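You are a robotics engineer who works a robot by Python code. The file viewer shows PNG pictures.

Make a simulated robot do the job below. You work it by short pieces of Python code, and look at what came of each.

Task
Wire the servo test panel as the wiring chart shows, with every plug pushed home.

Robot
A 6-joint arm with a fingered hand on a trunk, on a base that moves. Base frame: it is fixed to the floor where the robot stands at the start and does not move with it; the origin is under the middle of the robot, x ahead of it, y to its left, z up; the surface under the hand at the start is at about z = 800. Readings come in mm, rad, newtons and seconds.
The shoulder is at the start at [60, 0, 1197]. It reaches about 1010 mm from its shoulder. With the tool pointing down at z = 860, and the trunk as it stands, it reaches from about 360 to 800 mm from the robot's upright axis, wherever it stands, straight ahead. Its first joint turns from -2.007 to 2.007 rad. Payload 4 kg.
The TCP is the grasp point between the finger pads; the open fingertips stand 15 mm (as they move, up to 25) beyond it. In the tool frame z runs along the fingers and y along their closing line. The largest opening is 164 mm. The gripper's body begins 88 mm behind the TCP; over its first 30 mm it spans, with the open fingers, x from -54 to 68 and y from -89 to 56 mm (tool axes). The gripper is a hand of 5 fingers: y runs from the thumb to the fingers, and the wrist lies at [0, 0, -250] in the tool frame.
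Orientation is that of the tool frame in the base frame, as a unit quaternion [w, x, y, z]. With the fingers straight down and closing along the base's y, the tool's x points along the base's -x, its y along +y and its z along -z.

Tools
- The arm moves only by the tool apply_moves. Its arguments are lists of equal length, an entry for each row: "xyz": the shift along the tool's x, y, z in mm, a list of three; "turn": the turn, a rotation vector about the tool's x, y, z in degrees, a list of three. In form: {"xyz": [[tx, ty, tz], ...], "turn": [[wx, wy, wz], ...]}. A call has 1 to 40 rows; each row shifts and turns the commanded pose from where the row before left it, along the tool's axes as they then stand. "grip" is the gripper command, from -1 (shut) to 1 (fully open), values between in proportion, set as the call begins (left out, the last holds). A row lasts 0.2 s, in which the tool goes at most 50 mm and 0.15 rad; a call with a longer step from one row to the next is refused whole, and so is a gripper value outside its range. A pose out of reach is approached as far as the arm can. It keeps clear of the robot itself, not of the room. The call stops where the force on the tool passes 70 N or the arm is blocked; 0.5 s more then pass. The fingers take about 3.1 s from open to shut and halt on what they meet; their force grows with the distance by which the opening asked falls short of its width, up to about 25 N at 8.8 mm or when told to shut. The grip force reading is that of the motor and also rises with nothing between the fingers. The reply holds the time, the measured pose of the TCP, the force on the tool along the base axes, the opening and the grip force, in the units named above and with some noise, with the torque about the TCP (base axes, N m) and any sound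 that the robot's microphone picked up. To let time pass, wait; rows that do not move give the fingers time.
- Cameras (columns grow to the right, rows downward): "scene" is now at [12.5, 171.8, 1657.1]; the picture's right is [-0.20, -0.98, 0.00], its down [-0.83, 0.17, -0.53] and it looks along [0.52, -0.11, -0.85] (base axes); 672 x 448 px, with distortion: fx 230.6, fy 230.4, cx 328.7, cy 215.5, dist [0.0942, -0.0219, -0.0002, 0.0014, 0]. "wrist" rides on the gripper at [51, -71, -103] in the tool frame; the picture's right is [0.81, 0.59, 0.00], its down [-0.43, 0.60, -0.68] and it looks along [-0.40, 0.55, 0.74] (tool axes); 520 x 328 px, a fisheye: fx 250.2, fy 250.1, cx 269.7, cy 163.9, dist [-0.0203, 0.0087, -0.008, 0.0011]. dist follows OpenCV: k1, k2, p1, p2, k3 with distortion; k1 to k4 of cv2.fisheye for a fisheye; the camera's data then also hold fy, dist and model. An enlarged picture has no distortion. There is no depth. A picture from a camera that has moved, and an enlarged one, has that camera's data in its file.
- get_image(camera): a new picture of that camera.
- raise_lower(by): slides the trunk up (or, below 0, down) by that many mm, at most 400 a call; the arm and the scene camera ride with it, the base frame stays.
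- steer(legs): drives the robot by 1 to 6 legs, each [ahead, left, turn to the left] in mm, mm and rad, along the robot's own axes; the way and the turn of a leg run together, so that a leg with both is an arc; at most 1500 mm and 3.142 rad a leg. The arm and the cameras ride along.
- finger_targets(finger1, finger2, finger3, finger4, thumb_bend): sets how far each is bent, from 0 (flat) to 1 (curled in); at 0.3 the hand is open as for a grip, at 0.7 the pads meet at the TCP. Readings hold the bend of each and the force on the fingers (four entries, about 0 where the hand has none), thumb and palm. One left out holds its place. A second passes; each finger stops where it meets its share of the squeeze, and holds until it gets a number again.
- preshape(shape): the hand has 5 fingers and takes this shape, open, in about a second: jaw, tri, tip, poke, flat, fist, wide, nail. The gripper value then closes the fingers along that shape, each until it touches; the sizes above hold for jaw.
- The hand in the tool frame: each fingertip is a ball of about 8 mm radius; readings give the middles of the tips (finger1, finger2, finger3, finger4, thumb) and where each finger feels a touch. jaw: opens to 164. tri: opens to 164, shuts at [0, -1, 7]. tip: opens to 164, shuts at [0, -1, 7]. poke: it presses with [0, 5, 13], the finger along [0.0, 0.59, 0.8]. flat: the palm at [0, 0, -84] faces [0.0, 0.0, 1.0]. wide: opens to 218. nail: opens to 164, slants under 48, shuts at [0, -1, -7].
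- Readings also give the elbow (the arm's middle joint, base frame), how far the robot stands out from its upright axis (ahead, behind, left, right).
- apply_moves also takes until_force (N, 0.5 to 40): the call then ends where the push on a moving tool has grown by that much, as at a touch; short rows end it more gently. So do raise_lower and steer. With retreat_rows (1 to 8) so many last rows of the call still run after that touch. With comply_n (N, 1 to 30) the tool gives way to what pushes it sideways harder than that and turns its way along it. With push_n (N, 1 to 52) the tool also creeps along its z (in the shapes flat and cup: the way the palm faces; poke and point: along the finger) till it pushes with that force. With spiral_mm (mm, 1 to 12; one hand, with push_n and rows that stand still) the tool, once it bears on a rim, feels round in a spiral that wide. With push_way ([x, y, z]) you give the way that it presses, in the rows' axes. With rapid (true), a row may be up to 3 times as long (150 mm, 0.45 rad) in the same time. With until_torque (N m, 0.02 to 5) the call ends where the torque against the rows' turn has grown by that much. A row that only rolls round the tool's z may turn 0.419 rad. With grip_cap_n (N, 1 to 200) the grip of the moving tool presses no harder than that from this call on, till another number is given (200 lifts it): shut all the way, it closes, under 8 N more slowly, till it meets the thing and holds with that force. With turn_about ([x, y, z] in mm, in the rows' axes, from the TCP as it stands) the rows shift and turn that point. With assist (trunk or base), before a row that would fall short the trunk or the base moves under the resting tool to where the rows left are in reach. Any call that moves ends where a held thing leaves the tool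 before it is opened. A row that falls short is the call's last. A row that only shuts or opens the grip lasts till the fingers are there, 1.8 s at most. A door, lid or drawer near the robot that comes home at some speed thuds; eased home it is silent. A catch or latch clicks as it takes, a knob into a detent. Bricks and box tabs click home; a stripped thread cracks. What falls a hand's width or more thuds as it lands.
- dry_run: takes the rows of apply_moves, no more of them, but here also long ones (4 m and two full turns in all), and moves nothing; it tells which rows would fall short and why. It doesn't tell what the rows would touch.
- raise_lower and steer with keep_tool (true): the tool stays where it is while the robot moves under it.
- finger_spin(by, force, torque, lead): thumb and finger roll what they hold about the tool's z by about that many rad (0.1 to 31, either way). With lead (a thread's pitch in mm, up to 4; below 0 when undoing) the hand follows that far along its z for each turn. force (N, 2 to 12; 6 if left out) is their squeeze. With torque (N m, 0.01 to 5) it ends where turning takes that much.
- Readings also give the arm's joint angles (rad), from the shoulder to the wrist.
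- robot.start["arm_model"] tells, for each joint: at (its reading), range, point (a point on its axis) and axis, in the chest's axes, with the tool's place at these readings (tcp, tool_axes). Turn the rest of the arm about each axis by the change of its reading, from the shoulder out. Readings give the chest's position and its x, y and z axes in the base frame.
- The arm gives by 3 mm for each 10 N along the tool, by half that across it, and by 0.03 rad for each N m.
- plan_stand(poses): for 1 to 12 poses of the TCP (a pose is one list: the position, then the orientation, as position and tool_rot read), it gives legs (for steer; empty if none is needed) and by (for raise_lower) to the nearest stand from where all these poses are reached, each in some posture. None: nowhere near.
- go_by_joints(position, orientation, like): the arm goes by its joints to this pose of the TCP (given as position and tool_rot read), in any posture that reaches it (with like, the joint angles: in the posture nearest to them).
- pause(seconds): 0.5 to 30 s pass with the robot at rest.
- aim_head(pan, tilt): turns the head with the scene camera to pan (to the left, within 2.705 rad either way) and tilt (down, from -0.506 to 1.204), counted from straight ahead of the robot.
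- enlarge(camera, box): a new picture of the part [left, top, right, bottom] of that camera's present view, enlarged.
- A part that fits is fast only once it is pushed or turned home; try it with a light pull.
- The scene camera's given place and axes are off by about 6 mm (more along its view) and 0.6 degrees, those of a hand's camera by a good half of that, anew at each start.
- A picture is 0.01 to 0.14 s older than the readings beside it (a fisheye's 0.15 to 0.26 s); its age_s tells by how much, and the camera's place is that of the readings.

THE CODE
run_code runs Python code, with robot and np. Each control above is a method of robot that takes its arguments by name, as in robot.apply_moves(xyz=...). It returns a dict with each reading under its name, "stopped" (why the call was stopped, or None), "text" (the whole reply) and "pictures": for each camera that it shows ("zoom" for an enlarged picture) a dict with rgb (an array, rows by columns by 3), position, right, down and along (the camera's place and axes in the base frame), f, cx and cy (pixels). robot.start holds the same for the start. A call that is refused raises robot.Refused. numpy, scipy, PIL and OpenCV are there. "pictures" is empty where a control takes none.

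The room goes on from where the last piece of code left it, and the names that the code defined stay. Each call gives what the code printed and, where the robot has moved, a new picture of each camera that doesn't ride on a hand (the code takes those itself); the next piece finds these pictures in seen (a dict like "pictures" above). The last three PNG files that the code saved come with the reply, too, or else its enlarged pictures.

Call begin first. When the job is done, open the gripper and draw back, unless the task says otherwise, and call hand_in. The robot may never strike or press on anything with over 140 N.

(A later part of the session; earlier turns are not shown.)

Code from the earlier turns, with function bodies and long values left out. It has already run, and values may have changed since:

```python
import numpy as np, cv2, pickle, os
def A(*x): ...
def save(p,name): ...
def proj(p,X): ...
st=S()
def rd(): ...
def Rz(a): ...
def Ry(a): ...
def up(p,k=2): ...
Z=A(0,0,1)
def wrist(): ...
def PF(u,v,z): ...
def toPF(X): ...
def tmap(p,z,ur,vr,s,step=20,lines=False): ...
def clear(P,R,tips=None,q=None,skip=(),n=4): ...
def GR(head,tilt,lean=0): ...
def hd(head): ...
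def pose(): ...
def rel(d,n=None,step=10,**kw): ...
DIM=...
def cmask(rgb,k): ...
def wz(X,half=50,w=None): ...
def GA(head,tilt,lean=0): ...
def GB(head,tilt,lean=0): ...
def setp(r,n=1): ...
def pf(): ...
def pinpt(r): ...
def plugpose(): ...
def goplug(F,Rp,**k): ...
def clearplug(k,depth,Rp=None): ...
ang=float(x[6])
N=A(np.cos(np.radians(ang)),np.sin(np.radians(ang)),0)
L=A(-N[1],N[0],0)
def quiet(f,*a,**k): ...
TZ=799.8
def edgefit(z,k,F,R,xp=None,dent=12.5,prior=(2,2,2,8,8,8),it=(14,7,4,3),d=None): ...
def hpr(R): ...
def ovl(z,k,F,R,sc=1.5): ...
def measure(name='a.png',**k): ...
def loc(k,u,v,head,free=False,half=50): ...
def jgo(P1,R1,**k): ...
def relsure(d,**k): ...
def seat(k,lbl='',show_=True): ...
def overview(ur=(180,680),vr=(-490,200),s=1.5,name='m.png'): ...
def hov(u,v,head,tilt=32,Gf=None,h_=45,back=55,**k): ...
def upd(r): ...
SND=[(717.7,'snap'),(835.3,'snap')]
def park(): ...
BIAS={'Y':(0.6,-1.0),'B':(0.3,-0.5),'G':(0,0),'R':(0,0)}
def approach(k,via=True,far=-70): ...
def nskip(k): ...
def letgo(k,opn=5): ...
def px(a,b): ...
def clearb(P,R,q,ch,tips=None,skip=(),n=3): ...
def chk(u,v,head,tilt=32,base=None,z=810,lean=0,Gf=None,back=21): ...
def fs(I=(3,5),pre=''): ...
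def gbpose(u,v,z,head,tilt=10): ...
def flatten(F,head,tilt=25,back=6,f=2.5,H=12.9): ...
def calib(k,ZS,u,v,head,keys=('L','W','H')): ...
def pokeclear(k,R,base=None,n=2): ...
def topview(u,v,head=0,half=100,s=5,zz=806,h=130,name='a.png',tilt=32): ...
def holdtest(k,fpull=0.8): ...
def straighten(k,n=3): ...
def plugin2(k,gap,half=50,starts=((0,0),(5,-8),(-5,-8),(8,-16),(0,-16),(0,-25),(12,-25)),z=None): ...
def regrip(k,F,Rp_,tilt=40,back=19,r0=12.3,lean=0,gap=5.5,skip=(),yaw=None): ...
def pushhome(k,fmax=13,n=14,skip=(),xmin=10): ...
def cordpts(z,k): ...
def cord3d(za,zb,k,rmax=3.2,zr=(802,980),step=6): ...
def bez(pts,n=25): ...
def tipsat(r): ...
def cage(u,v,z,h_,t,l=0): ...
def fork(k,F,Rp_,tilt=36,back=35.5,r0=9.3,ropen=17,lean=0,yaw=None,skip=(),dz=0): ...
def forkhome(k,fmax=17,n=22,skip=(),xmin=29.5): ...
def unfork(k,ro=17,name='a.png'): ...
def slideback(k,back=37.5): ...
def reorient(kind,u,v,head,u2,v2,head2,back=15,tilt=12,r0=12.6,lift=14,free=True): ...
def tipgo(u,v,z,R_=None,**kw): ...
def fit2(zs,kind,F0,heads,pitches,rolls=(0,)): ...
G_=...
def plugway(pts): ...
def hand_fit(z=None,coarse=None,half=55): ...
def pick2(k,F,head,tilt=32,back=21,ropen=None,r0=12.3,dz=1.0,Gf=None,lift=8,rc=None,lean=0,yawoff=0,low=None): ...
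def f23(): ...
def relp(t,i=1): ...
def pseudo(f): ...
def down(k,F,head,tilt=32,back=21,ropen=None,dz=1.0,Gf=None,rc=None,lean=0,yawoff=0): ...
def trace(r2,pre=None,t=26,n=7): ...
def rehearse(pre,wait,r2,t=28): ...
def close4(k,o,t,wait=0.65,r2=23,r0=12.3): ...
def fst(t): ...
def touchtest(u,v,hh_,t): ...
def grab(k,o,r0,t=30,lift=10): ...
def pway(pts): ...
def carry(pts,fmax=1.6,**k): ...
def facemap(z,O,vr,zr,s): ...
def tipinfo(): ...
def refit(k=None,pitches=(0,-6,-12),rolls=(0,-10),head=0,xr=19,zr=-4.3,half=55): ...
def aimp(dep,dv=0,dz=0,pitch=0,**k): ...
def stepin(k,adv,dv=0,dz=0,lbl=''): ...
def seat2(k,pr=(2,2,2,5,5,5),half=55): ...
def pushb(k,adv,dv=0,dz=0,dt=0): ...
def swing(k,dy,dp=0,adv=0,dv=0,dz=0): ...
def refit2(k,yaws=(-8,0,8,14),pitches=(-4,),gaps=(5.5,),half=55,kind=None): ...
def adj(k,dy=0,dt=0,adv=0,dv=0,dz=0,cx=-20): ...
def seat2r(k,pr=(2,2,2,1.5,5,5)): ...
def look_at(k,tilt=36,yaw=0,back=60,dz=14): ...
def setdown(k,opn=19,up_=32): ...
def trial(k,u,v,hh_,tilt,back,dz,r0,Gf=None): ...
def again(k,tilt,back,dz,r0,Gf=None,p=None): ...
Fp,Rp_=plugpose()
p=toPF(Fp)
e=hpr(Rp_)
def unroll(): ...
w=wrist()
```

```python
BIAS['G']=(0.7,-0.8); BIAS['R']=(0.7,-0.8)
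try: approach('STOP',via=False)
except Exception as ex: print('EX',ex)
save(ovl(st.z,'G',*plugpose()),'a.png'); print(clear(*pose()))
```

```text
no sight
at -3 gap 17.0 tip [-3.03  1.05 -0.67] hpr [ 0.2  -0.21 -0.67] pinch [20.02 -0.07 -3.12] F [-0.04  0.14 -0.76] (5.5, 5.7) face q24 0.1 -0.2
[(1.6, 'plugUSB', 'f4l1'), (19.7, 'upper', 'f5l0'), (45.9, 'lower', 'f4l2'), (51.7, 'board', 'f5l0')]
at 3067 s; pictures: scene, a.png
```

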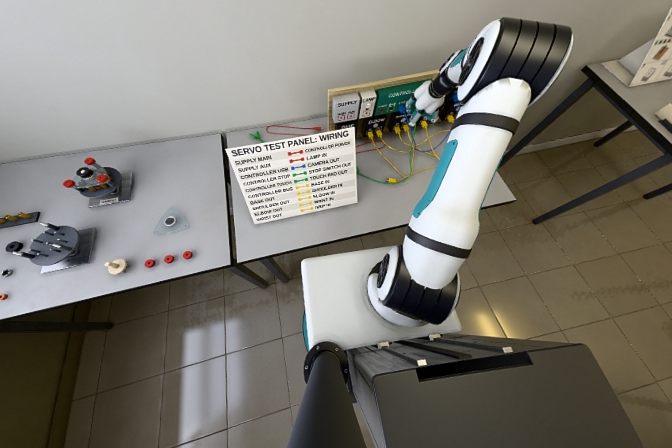

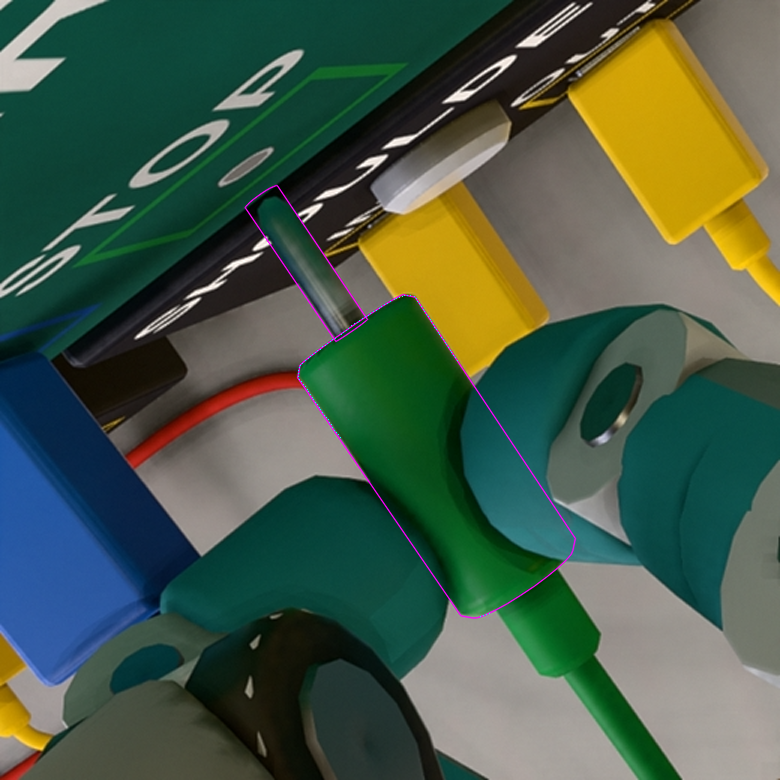

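```python
def feed(k,goal=5.5,n=14,fmax=3.8,skip=(),adv=1.4):
    gap,t,e=seat(k,show_=False); f=toPF(st.r['mean force']); x0=st.rel[0]; out='steps'; log=[]; Lm=DIM[st.k]['Lm']; bv,bz=BIAS[st.k]
    for i in range(n):
        lev=st.rel[0]+Lm-0.5*max(t[0],0)
        if t[0]<1.2: corr=-L*np.clip(t[1]-bv,-1,1)*0.6*(t[0]<-0.5)
        else: corr=L*np.clip(np.radians(e[0])*lev*0.5+0.12*f[1],-0.7,0.7)+Z*np.clip(-np.radians(e[1])*lev*0.4+0.12*f[2],-0.6,0.6)
        quiet(rel,N*(adv if f[0]>-2 else 1.0)+corr,n=2,filt=0); rd()
        gap,t,e=quiet(seat,k,show_=False); f=toPF(st.r['mean force']); c=clear(*pose(),skip=skip)[0]
        log.append('gap %.1f tip%s hp%s rel%s n%d F%s %s %s'%(gap,np.round(t[1:],1),np.round(e[:2],1),np.round(st.rel,1),st.inf['n'],np.round(f,1),pf(),c if c[0]<3 else ''))
        if gap<goal: out='in'; break
        if t[0]<2.0 and f[0]<-2.2: out='rim'; break
        if st.rel[0]<x0-2.5 or min(pf())<1.0 or st.rel[2]<-5.2: out='slip'; break
        if c[0]<0: out='near'; break
        if f[0]<-fmax: out='force'; break
    print('\n'.join(log)); print(out); save(ovl(st.z,st.k,*plugpose()),'a.png'); return out
feed('STOP',skip=('plugUSB',))
```

```text
gap 16.1 tip[ 0.4 -0.6] hp[ 0.1 -0.2] rel[20.  -0.1 -3.1] n97 F[0.2 0.1 0.1] (5.3, 5.5) 
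gap 14.7 tip[ 1.5 -0.8] hp[ 0.4 -0.1] rel[20.  -0.1 -3.1] n96 F[-0.2  0.3  0.2] (5.4, 5.6) 
gap 13.1 tip[0.4 0.1] hp[-0.2 -1.9] rel[19.9 -0.1 -3.4] n97 F[-0.3 -0.2 -0.4] (5.4, 5.5) 
gap 12.0 tip[-0.8  2. ] hp[-0.1 -1.9] rel[21.2  1.9 -5.6] n0 F[-0.2  0.2  0.3] (0.0, 0.0) 
slip
at 3073 s; pictures: scene, a.png
```

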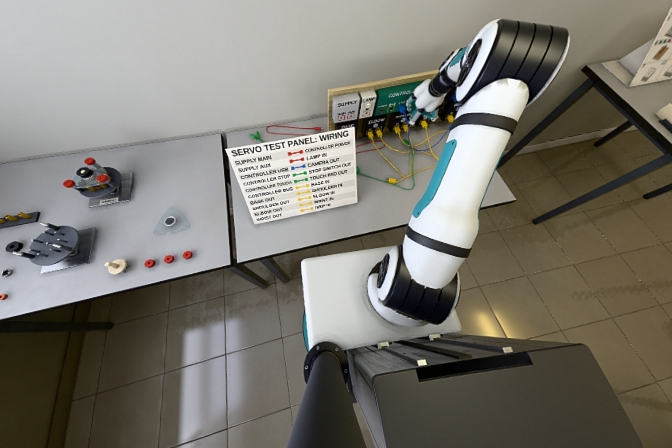

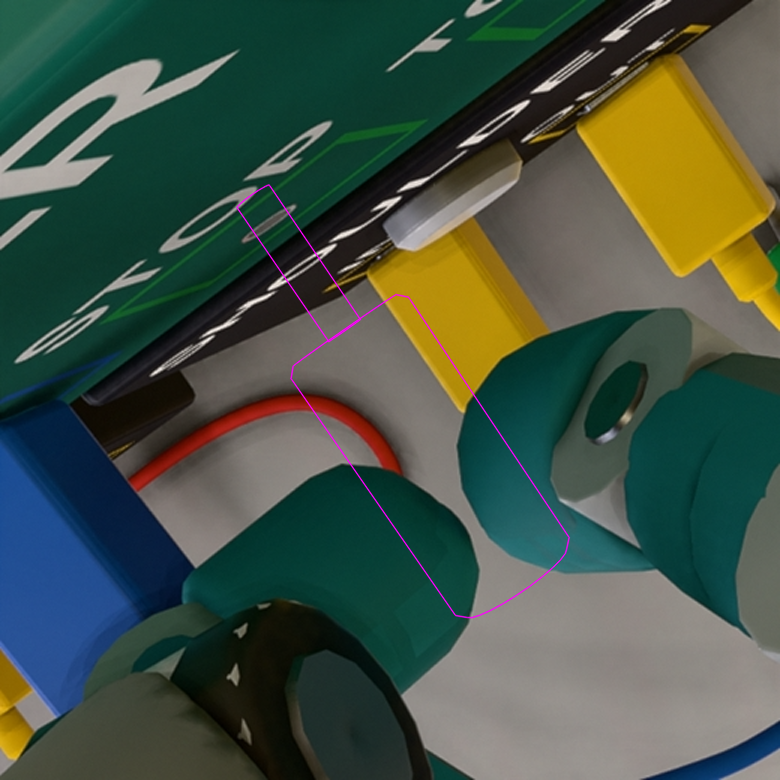

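```python
print(SND[-2:])
relsure(-N*45+Z*15,step=8); setp(20); rd()
w=wrist(); save(up(w,2),'w.png')
park(); overview(ur=(230,680),vr=(-490,150),s=1.9)
```

```text
[(2808.0, 'snap'), (3072.3, 'thud')]
at 3079 s; pictures: scene, w.png, m.png
```

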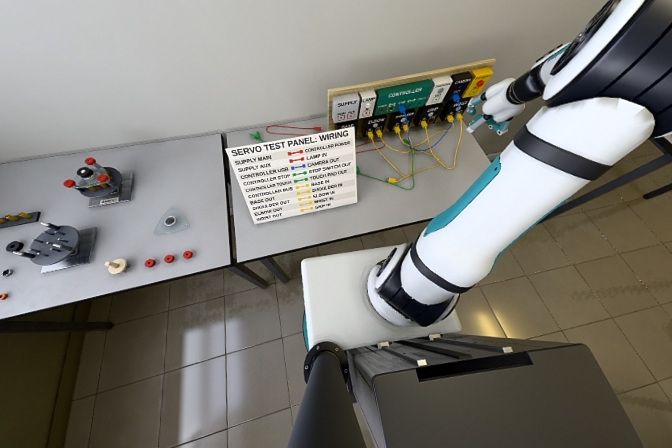

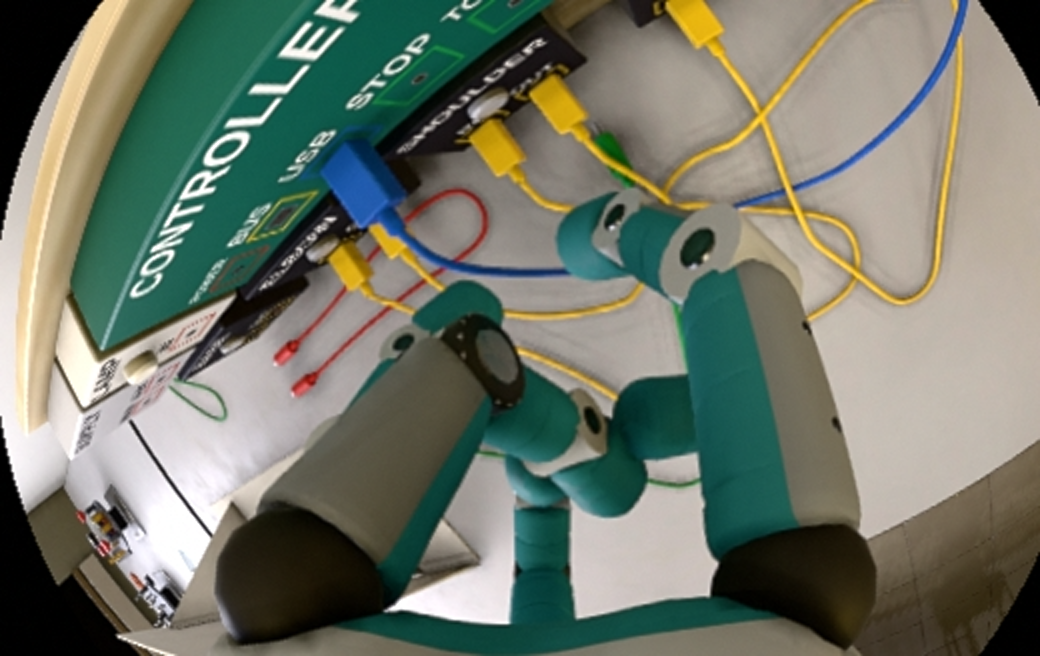

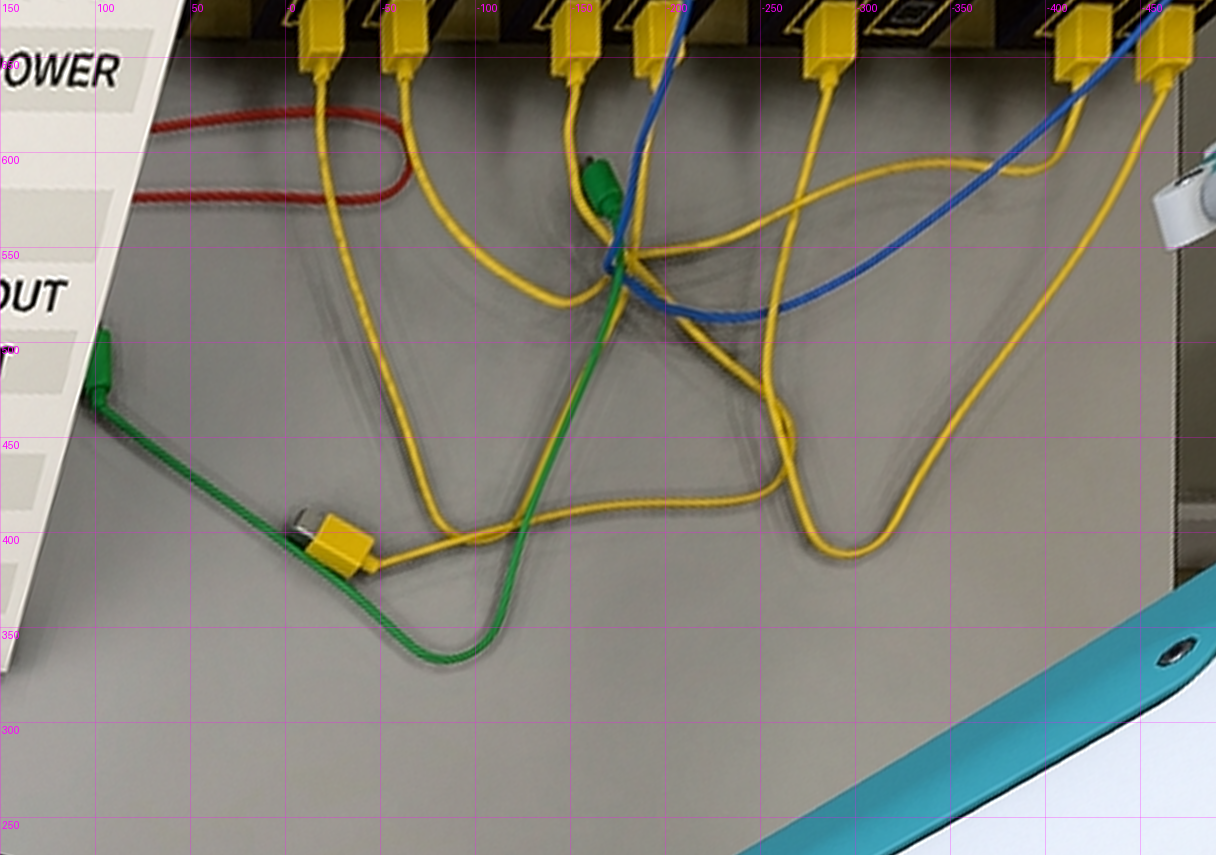

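```python
for Gf_,nm in ((GB,'GB'),(GA,'GA')):
  for t in (0,10,20):
    for ln in (0,):
      print(nm,t,chk(500,95,0,t,Gf=Gf_,back=16,lean=ln))
print(pseudo(GB)); print(pseudo(GA)); print(pseudo(GR))
```

```text
GB 0 (0.85, array([ 0.1 ,  0.9 ,  0.  ,  1.68, -0.  ,  0.56, -0.18]), [(-11.0, 'chart', 'wrist'), (1.8, 'table', 'f4l2'), (11.0, 'foot', 'f1l1')])
GB 10 (0.73, array([ 0.11,  0.83,  0.  ,  1.84,  0.11,  0.3 , -0.3 ]), [(-18.9, 'chart', 'cam'), (1.6, 'table', 'f4l2'), (10.0, 'foot', 'f1l1')])
GB 20 (0.6, array([ 0.13,  0.8 ,  0.  ,  1.97,  1.2 ,  0.08, -1.4 ]), [(-19.4, 'chart', 'cam'), (1.3, 'table', 'f4l2'), (8.9, 'foot', 'f1l1')])
GA 0 (0.04, array([ 0.1 ,  0.88,  0.  ,  1.71, -0.  ,  0.55,  2.96]), [(-11.7, 'chart', 'wrist'), (1.8, 'table', 'f4l2'), (10.9, 'foot', 'f4l1')])
GA 10 (0.18, array([0.12, 0.83, 0.  , 1.87, 0.12, 0.28, 2.82]), [(0.8, 'chart', 'wrist'), (2.0, 'table', 'f4l2'), (11.7, 'foot', 'f4l1')])
GA 20 (0.57, array([0.14, 0.8 , 0.  , 1.99, 1.48, 0.07, 1.46]), [(2.2, 'table', 'f4l2'), (7.1, 'chart', 'neck'), (12.2, 'foot', 'f4l1')])
  Rz ang head + ()1 Rx lean ()1 @ Ry tilt neg ()1 @ RD @ Rz 90 ()1 @ ret 
  Rz ang head + ()1 Rx lean ()1 @ Ry tilt neg ()1 @ RD @ Rz -90 ()1 @ ret 
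  Rz ang head + ()1 Rx lean ()1 @ Ry tilt neg ()1 @ RD @ Rz -18 ()1 @ ret
at 3079 s; pictures: none, as the robot has not moved
```

```python
for t in (20,23,26,29): print(t,chk(500,94,0,t,back=20))
hov(480,20,10,tilt=24,h_=110)
hov(500,80,5,tilt=24,h_=45)
F,head,im=loc('G',501,94,0,free=True); save(im,'b.png')
w=wrist(); save(up(w,2),'w.png')
```

```text
20 (0.56, array([0.14, 0.79, 0.  , 2.01, 1.57, 0.08, 1.36]), [(2.2, 'table', 'f4l2'), (8.2, 'chart', 'neck'), (12.7, 'foot', 'f4l1')])
23 (0.53, array([0.15, 0.79, 0.  , 2.04, 2.32, 0.12, 0.6 ]), [(2.3, 'table', 'f4l2'), (8.2, 'chart', 'neck'), (12.1, 'foot', 'f3l1')])
26 (0.28, array([0.15, 0.8 , 0.  , 2.07, 2.59, 0.2 , 0.33]), [(2.3, 'table', 'f4l2'), (7.6, 'chart', 'palm'), (9.6, 'foot', 'f3l1')])
29 (0.16, array([0.16, 0.8 , 0.  , 2.1 , 2.7 , 0.28, 0.21]), [(2.4, 'table', 'f4l2'), (6.3, 'foot', 'f3l1'), (6.9, 'chart', 'palm')])
loc [501.01  95.11 808.22] [ 0.81 -1.01 -3.44] 237 0.019
at 3085 s; pictures: scene, b.png, w.png
```

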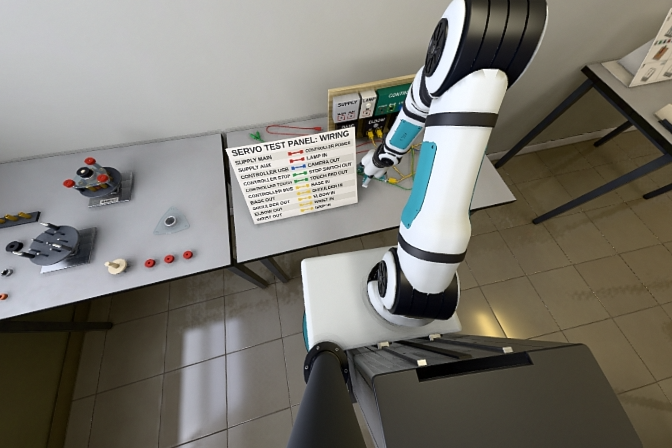

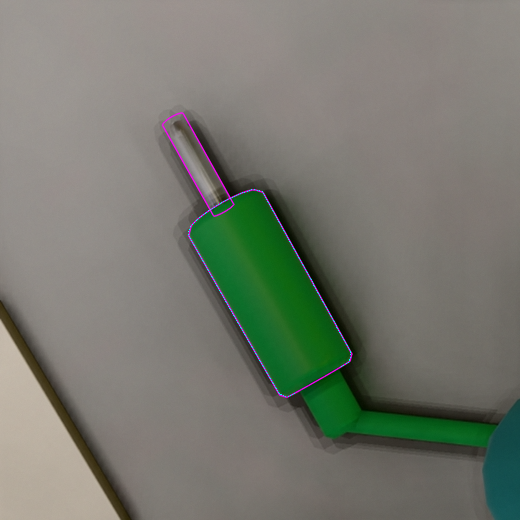

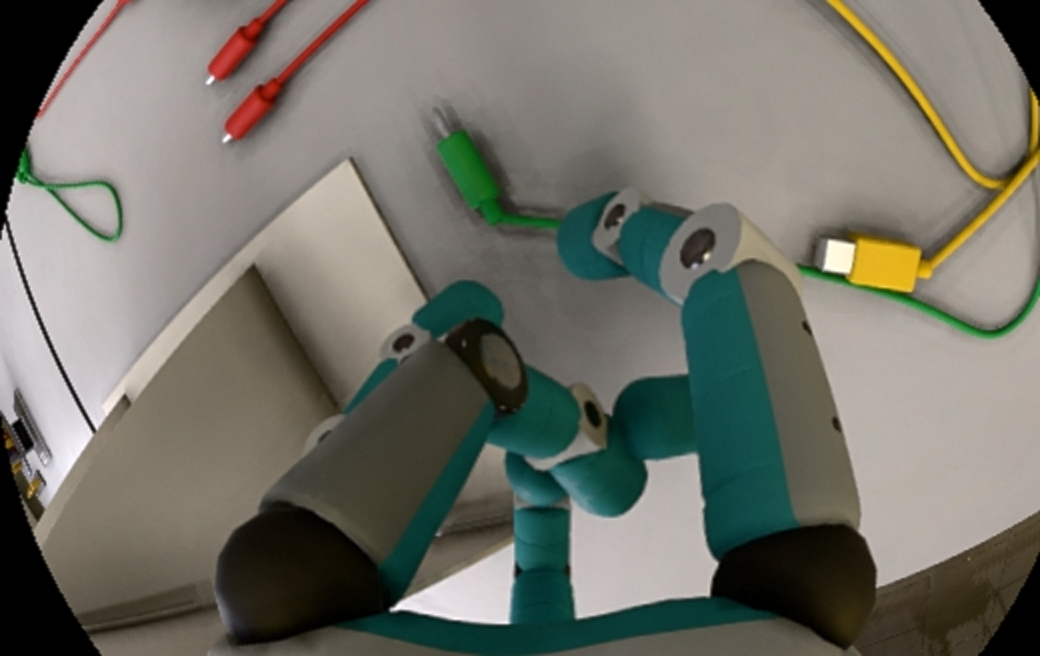

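```python
def pressgrab(k,o,r0=8.7,t=24,fp=18,lift=10,n=7):
    setp(r0); P,R=pose(); st.k=k; st.Rh=R.T@o[1]; st.Fh=R.T@(o[0]-P); rd()
    def sh(l): print(l,pf(),st.r['fingertips'][0],st.r['fingertips'][3],'Fz %.1f'%st.r['mean force'][2],np.round(st.rel,1),st.inf['n'])
    quiet(measure,name=None); sh('closed')
    for i in range(n):
        quiet(rel,-Z*1.0,n=1,filt=0); rd(); 
        if i%2 or st.r['mean force'][2]>fp: quiet(measure,name=None); sh('press')
        if st.r['mean force'][2]>fp: break
    relsure(Z*(lift+i+1),step=3); rd(); rd(); im=quiet(measure); sh('up'); print(hpr(plugpose()[1])); return im
o=down('G',F,head,tilt=24,back=19,dz=0.5)
if o: pressgrab('G',o)
```

```text
touch z [809.8 809.7] (0.9, 0.0) pre [18.19  0.66 -2.1 ] 272 0.038
closed (1.3, 3.5) [11.0, -4.4, 7.2] [-13.6, -4.1, 7.0] Fz 2.7 [18.1 -0.3 -2.9] 101
press (0.8, 0.8) [12.7, -5.2, 6.3] [-12.4, -2.2, 7.0] Fz 0.5 [19.3 -0.8 -3.6] 84
press (6.1, 4.9) [9.8, -1.7, 6.5] [-14.1, -2.3, 8.2] Fz 6.4 [19.1 -2.7  0.9] 110
press (3.5, 3.0) [10.1, -3.5, 7.9] [-12.1, -3.2, 7.8] Fz 2.4 [18.4  1.3 -2.8] 96
up (2.4, 2.6) [10.6, -3.4, 6.0] [-12.1, -3.2, 7.8] Fz 0.1 [18.8  2.  -3.8] 86
[  2.51  -1.84 -20.66]
at 3105 s; pictures: scene, a.png
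```

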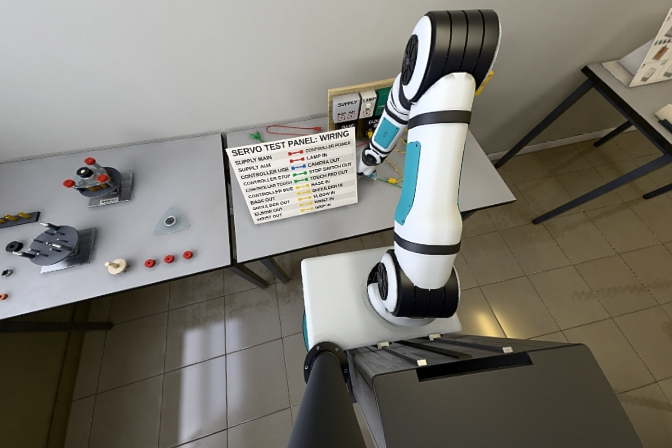

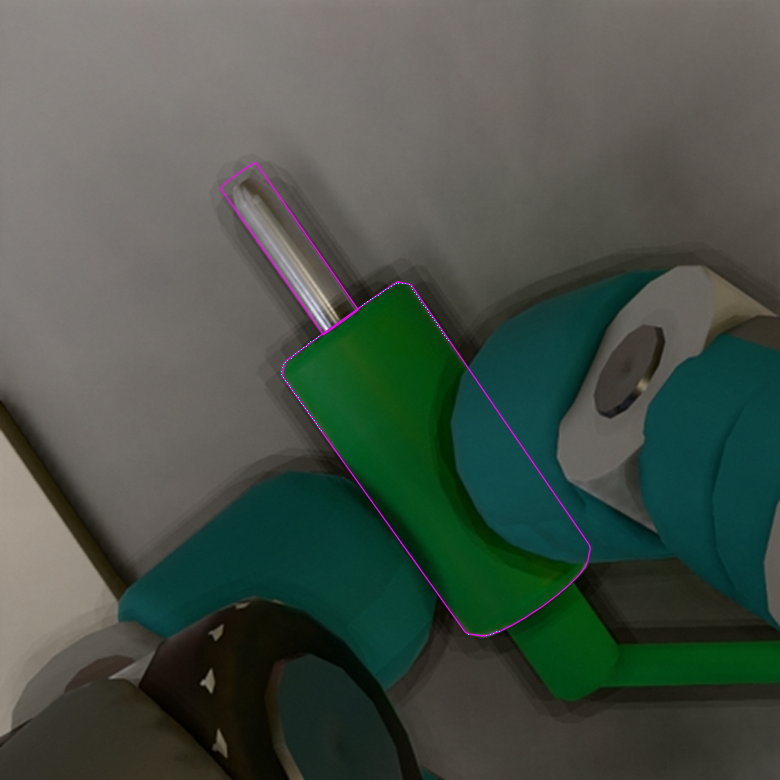

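```python
unroll(); Fp,Rp_=plugpose(); p=toPF(Fp); print(p,pf())
ok=carry([(497,75,835,2,0),(480,20,855,5,0),(462,-50,865,8,0),(445,-120,865,8,0),(425,-185,850,5,0)])
print(ok); im=measure(); unroll()
w=wrist(); save(tmap(w,802,(360,500),(-270,-110),5,10,False),'m.png'); save(up(w,2),'w.png')
```

```text
[499.79  95.33 822.27] (2.4, 2.6)
(497, 75, 835, 2, 0) F [-0.2 -0.  -0.3] (2.5, 2.6)
(480, 20, 855, 5, 0) F [-0.   0.1  0.1] (2.5, 2.5)
(462, -50, 865, 8, 0) F [-0.   0.3 -0.1] (2.6, 2.6)
(445, -120, 865, 8, 0) F [-0.1  0.3 -0.4] (2.3, 2.5)
(425, -185, 850, 5, 0) F [-0.1  0.4 -0.1] (2.4, 2.5)
True
plug [ 425.21 -185.33  849.87] hpr [  3.93  -0.25 -11.42] from pinch [18.59  0.87 -4.43] n 61 0.038 F (2.4, 2.5)
at 3116 s; pictures: scene, a.png, m.png, w.png
```

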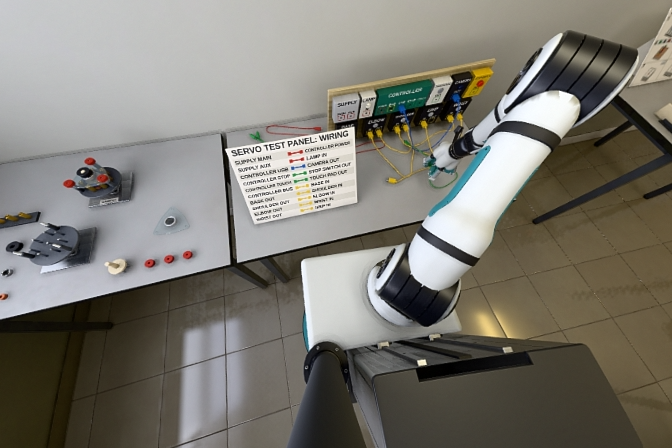

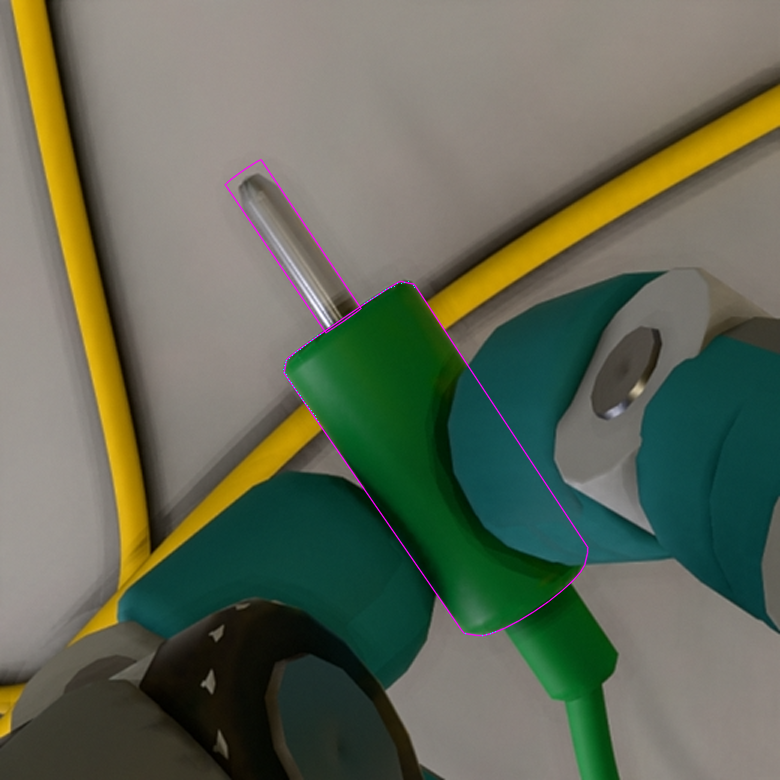

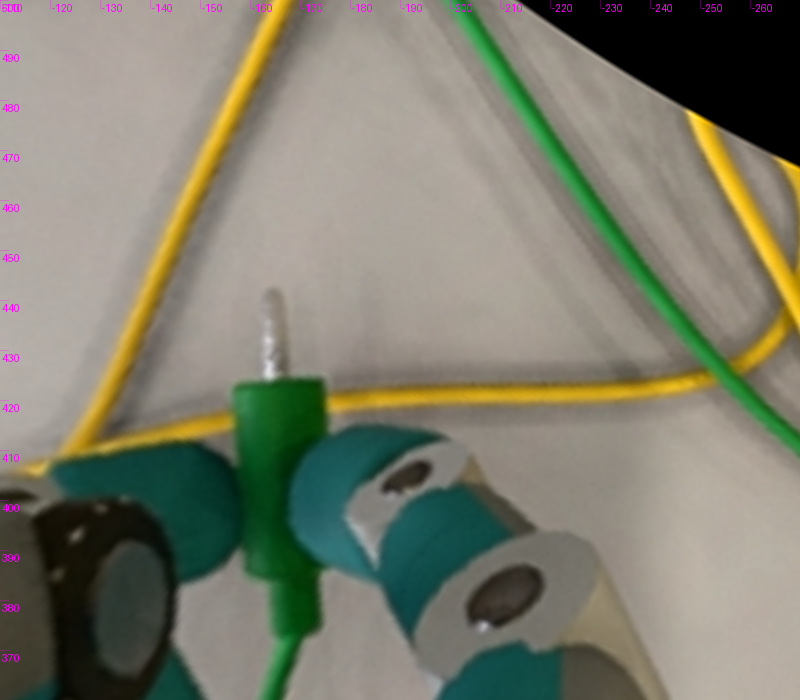

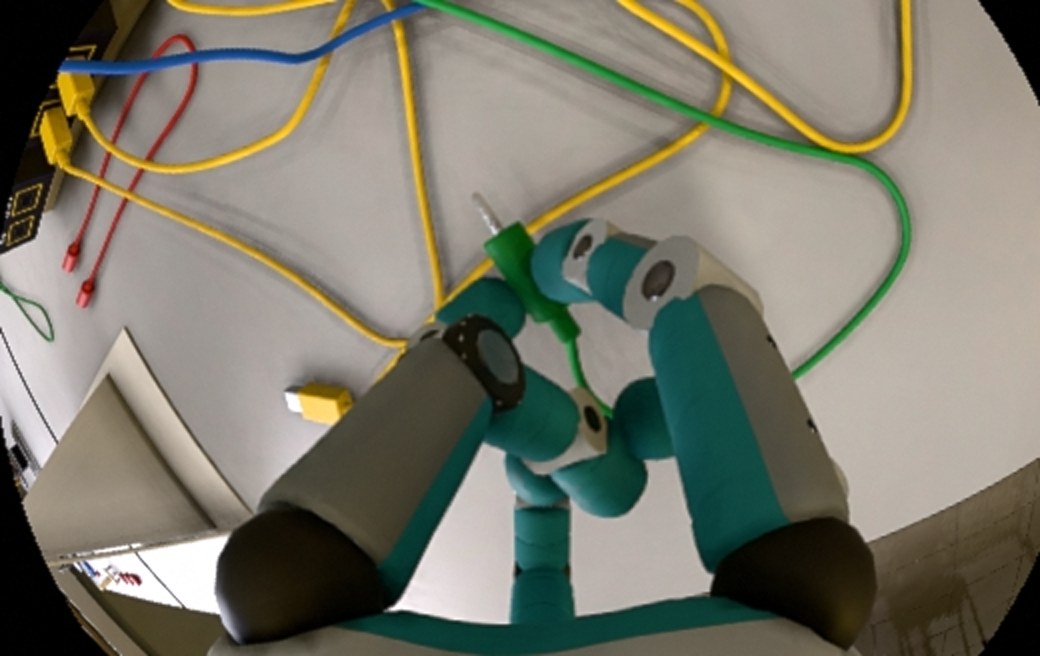

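```python
def layprop(k,uc,vc,head,bk=25.3,opn=18.5):
    a=hd(head); al=np.degrees(np.arctan(4.0/bk)); Rp=Rz(ang+head)@Ry(al)
    F0=PF(uc,vc,TZ+DIM[k]['H']/2)+a*bk
    goplug(F0+Z*12,Rp,step=10,astep=3); rd(); quiet(measure,name=None); unroll()
    quiet(goplug,F0+Z*3.5,Rp,step=3,check=False)
    quiet(rel,-Z*4.5,step=0.8,until_force=0.9); rd()
    print('down',np.round(toPF(plugpose()[0]),1),st.r['mean force'],pf())
    setp(opn); relsure(Z*28-a*12,step=10); rd()
    return F0,al
def locp(k,F0,head,al,half=50):
    Rp=Rz(ang+head)@Ry(al); z=wz(F0-Rp[:,0]*12,half); best=None
    for dv in (0,5,-5,10,-10):
        F_,R_,inf=edgefit(z,k,F0+np.cross(Z,hd(head))*dv,Rp,prior=(5,5,1.0,0.1,4,8),it=(24,14,7,4,3))
        if best is None or inf['n']>best[2]['n']: best=(F_,R_,inf)
        if inf['n']>200: break
    F_,R_,inf=best; print('locp',np.round(toPF(F_),1),hpr(R_),inf['n'],inf['rms']); save(ovl(z,k,F_,R_),'b.png'); return F_,R_
F0,al=layprop('G',420.3,-178,4)
F_,R_=locp('G',F0,4,al)
```

```text
down [ 445.3 -176.3  805.5] [0.06, -0.13, 0.3] (2.6, 2.6)
locp [ 446.  -174.2  807.7] [-6.24  2.48 -1.03] 162 0.015
at 3124 s; pictures: scene, b.png
```

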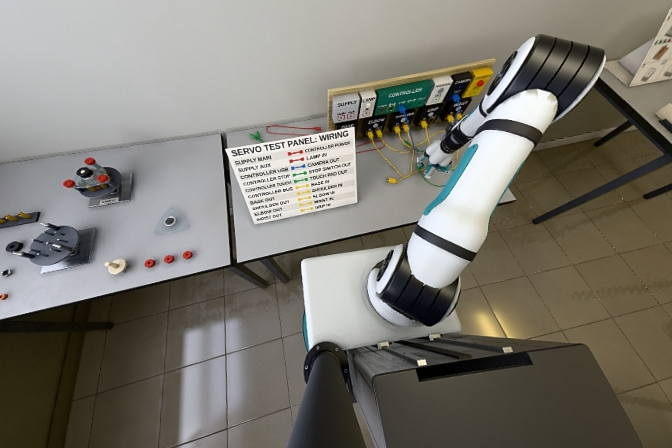

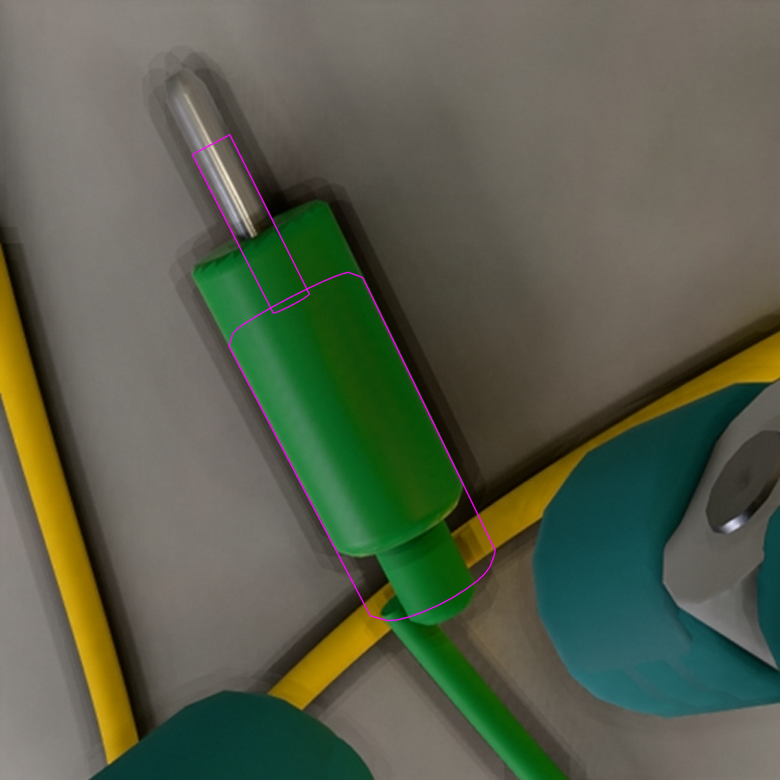

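```python
F_,R_=locp('G',F0+hd(-6)*8,-6,2)
head=hpr(R_)[0]
w=wrist()
def cordline(w,k,u,v,head,half=22,span=(14,45),z=801.9):
    # where does a cord of colour k cross the plug's axis line (distance back from (u,v))
    a=hd(head); b=np.cross(Z,a); O=PF(u,v,z); ss=np.arange(-60,15,0.25); pts=[]
    m=cmask(w['rgb'],k).astype(np.float32)
    for t in np.r_[np.arange(-span[1],-span[0],1.0),np.arange(span[0],span[1],1.0)]:
        uv=proj(w,O+ss[:,None]*a+t*b); ok=(uv[:,0]>1)&(uv[:,0]<m.shape[1]-2)&(uv[:,1]>1)&(uv[:,1]<m.shape[0]-2)
        val=np.zeros(len(ss)); val[ok]=m[uv[ok,1].round().astype(int),uv[ok,0].round().astype(int)]
        wd=val.sum()*0.25
        if 2.5<wd<6.5 and np.ptp(ss[val>0])<7: pts.append((t,ss[val>0].mean()))
    pts=A(pts); c=np.polyfit(pts[:,0],pts[:,1],1); return -c[1],np.degrees(np.arctan(c[0])),len(pts),np.std(pts[:,1]-np.polyval(c,pts[:,0]))
p=toPF(F_)
z=wz(F_-R_[:,0]*25,70)
print(cordline(z,'Y',p[0],p[1],head,span=(8,24)))
o=down('G',F_,head,tilt=22,back=21,dz=0.5)
if o:
    setp(9.0); P,R=pose(); st.k='G'; st.Rh=R.T@o[1]; st.Fh=R.T@(o[0]-P); print(pf())
    relsure(Z*9,step=3); rd(); rd(); unroll(); im=measure(); fst(22)
```

```text
locp [ 455.7 -165.   806.3] [-40.27   3.36  -1.65] 243 0.024
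(np.float64(21.51901665188688), np.float64(39.34101636523425), 6, np.float64(12.447767653062074))
Traceback (most recent call last):
  File "code298", line 18, in <module>
    o=down('G',F_,head,tilt=22,back=21,dz=0.5)
  File "code231", line 8, in down
    go(Pg+Z*22,Rg); quiet(go,Pg+Z*4.5,Rg,check=False,step=5,until_force=4)
    ~~^^^^^^^^^^^^
Exception: path bad {'q': array([ 0.51,  0.81,  0.  ,  1.86, -0.45,  0.09,  3.69]), 'margin': -0.68, 'err': 0.0, 'dq': 0.54, 'clear': (24.8, 'table', 'f4l2')}
at 3126 s; pictures: scene, b.png
```

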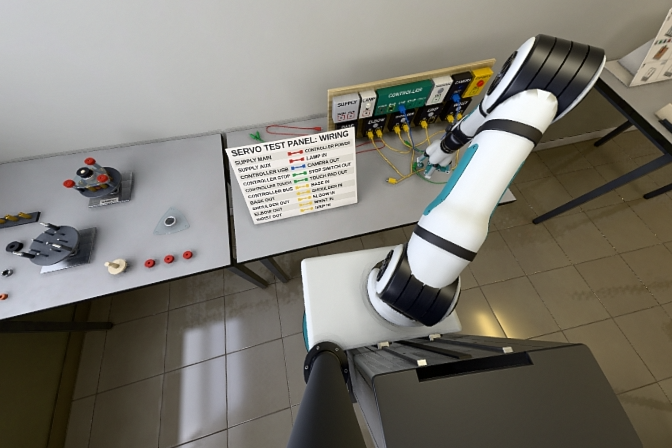

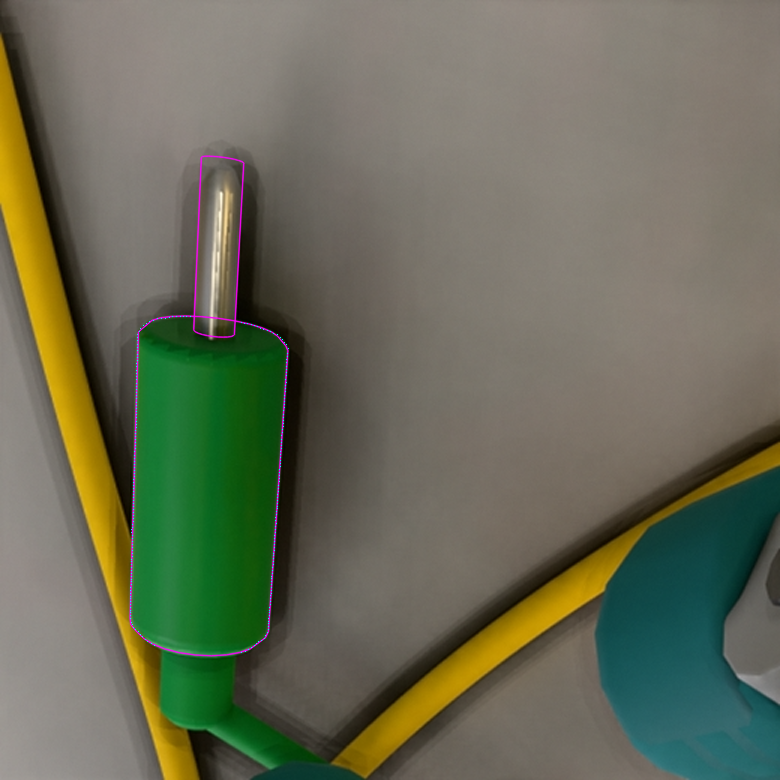

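```python
relsure(Z*50,step=15); rd()
z=wz(PF(430,-165,805),130); save(tmap(z,804,(330,530),(-300,-50),4.5,20,False),'a.png')
park(); overview(ur=(200,680),vr=(-490,150),s=1.9)
```

```text
at 3131 s; pictures: scene, a.png, m.png
```

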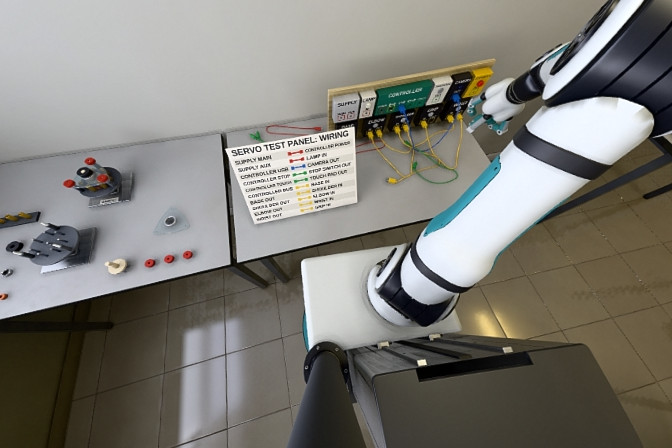

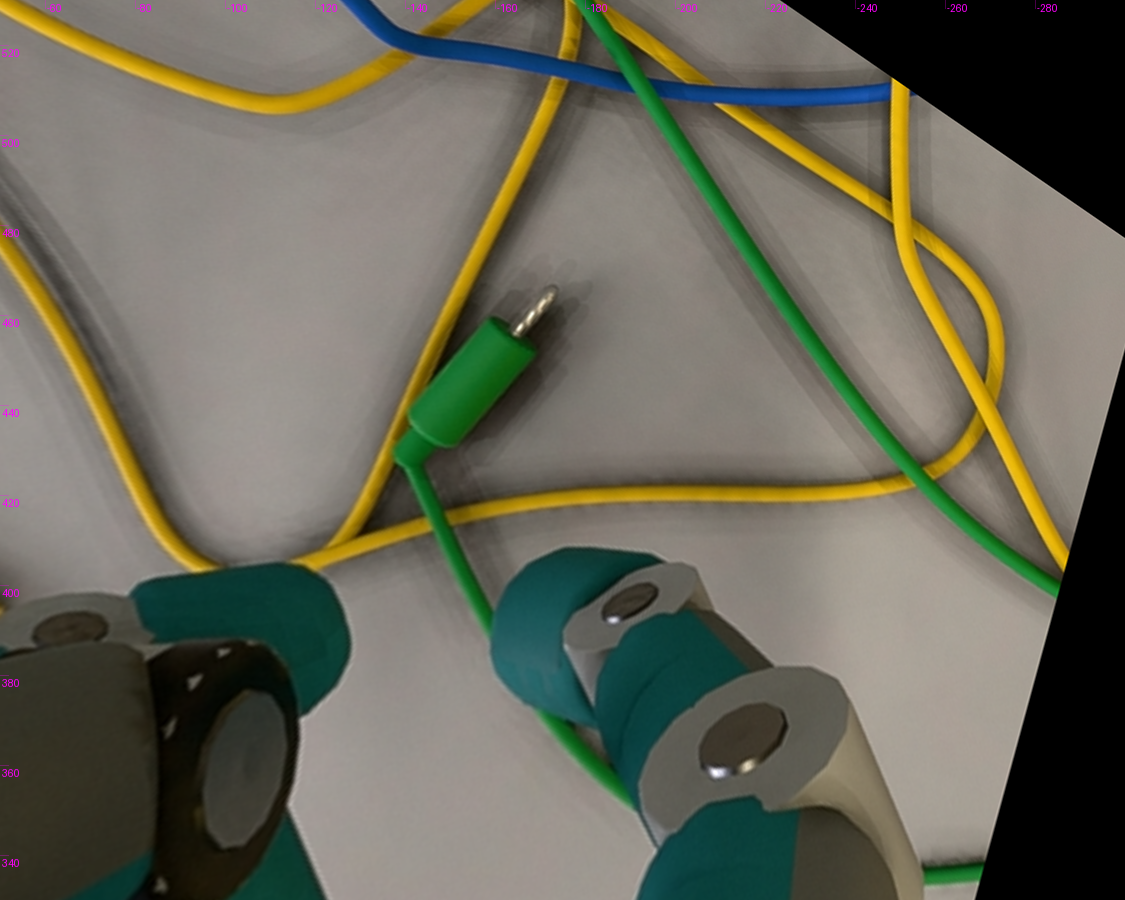

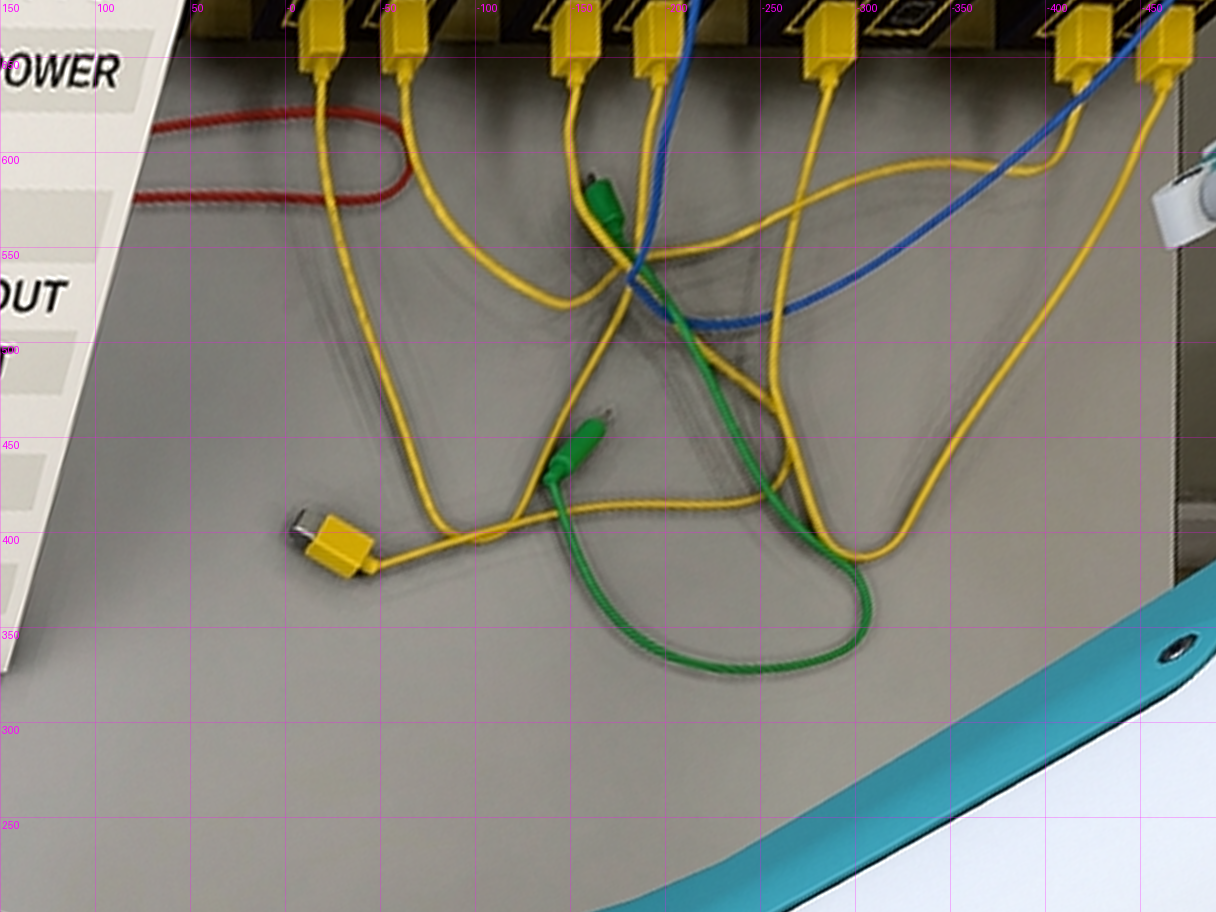

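```python
print(pseudo(cage)); print(pseudo(cord3d)); print(pseudo(G_)); print(pseudo(cordpts))
```

```text
GA h_, t l ()3 =>R PF u, v z ()3 R pinpt 8 ()1 @ - R tup2 ret 
  swap
  cordpts za, k ()2 unpack_s =>pa, da cordpts zb, k ()2 unpack_s =>pb, db lis0 =>out 0 ('cKDTree',) import_n import_f =>cKDTree cKDTree pb ()1 =>T
  pa None None step sli3 [] get_iter for_iter =>p end_for
  np .arange|self zr 0 [] zr 1 [] 0.5 ()3 =>zs np .array|self zr 0 [] zr 1 [] tup2 get_iter t swap lis0 swap get_iter for_iter =>t onz za, p t ()3 list_app J end_for swap =>t ()1 =>X X 0 [] X 1 [] X 0 [] - zs, zr 0 [] - zr 1 [] zr 0 [] - / None None sli2 None tup2 [] * + =>XX swap =>t reraise
  T .query|self proj zb XX ()2 ()1 unpack_s =>d =>_ d .argmin|self ()0 =>j
  d j [] 2 bool(<) JT J out .append|self toPF XX j [] ()1 ()1 J
  np .array|self out ()1 ret 
  Rz ang head + ()1 Rx lean ()1 @ Ry tilt neg ()1 @ RD @ Rz 90 ()1 @ ret 
  cmask z 'rgb' [] k ()2 .astype|self np .uint8 ()1 =>m distance_transform_edt m ()1 =>dt cv2 .dilate|self dt .astype|self np .float32 ()1 np .ones|self (3, 3) np .uint8 ()2 ()2 =>mx np .nonzero|self dt, mx 0.01 - >= dt 1.2 > & ()1 unpack_s =>yy, xx np .stack|self xx, yy lis2 1 ()2 .astype|self float ()1 dt, yy xx tup2 [] tup2 ret
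at 3131 s; pictures: none, as the robot has not moved
```

```python
X0=PF(480,-212,820)
R=GA(25,20); jgo(PF(440,-270,930)-R@pinpt(15),R); rd(); za=wz(X0,90)
jgo(PF(420,-170,930)-R@pinpt(15),R); rd(); zb=wz(X0,90)
save(np.hstack([za['rgb'],zb['rgb']]),'a.png')
for k in 'GB':
    C=cord3d(za,zb,k,zr=(800,900),step=14); C=C[np.argsort(-C[:,0])] if k=='G' else C[np.argsort(-C[:,1])]
    print(k,np.round(C[::max(1,len(C)//22)],0).tolist())
```

```text
G [[565.0, -162.0, 802.0], [551.0, -167.0, 824.0], [535.0, -176.0, 822.0], [531.0, -178.0, 822.0], [527.0, -181.0, 823.0], [522.0, -184.0, 822.0], [513.0, -190.0, 824.0], [507.0, -195.0, 824.0], [498.0, -201.0, 824.0], [492.0, -205.0, 823.0], [485.0, -209.0, 822.0], [480.0, -212.0, 822.0], [476.0, -214.0, 821.0], [473.0, -217.0, 820.0], [470.0, -219.0, 820.0], [467.0, -221.0, 818.0], [463.0, -223.0, 818.0], [460.0, -225.0, 818.0], [457.0, -228.0, 817.0], [454.0, -230.0, 816.0], [450.0, -233.0, 816.0], [446.0, -236.0, 815.0], [441.0, -239.0, 814.0], [438.0, -242.0, 813.0], [435.0, -244.0, 812.0], [432.0, -247.0, 812.0], [429.0, -249.0, 811.0], [425.0, -144.0, 810.0], [412.0, -150.0, 810.0]]
B [[515.0, -152.0, 872.0], [508.0, -159.0, 848.0], [509.0, -163.0, 838.0], [508.0, -164.0, 842.0], [509.0, -171.0, 834.0], [508.0, -171.0, 838.0], [509.0, -174.0, 834.0], [508.0, -179.0, 832.0], [508.0, -184.0, 827.0], [508.0, -188.0, 822.0], [507.0, -189.0, 824.0], [507.0, -201.0, 818.0], [506.0, -201.0, 822.0], [507.0, -203.0, 814.0], [506.0, -216.0, 812.0], [507.0, -253.0, 816.0], [500.0, -256.0, 882.0], [509.0, -269.0, 841.0], [511.0, -278.0, 855.0]]
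at 3136 s; pictures: scene, a.png
```

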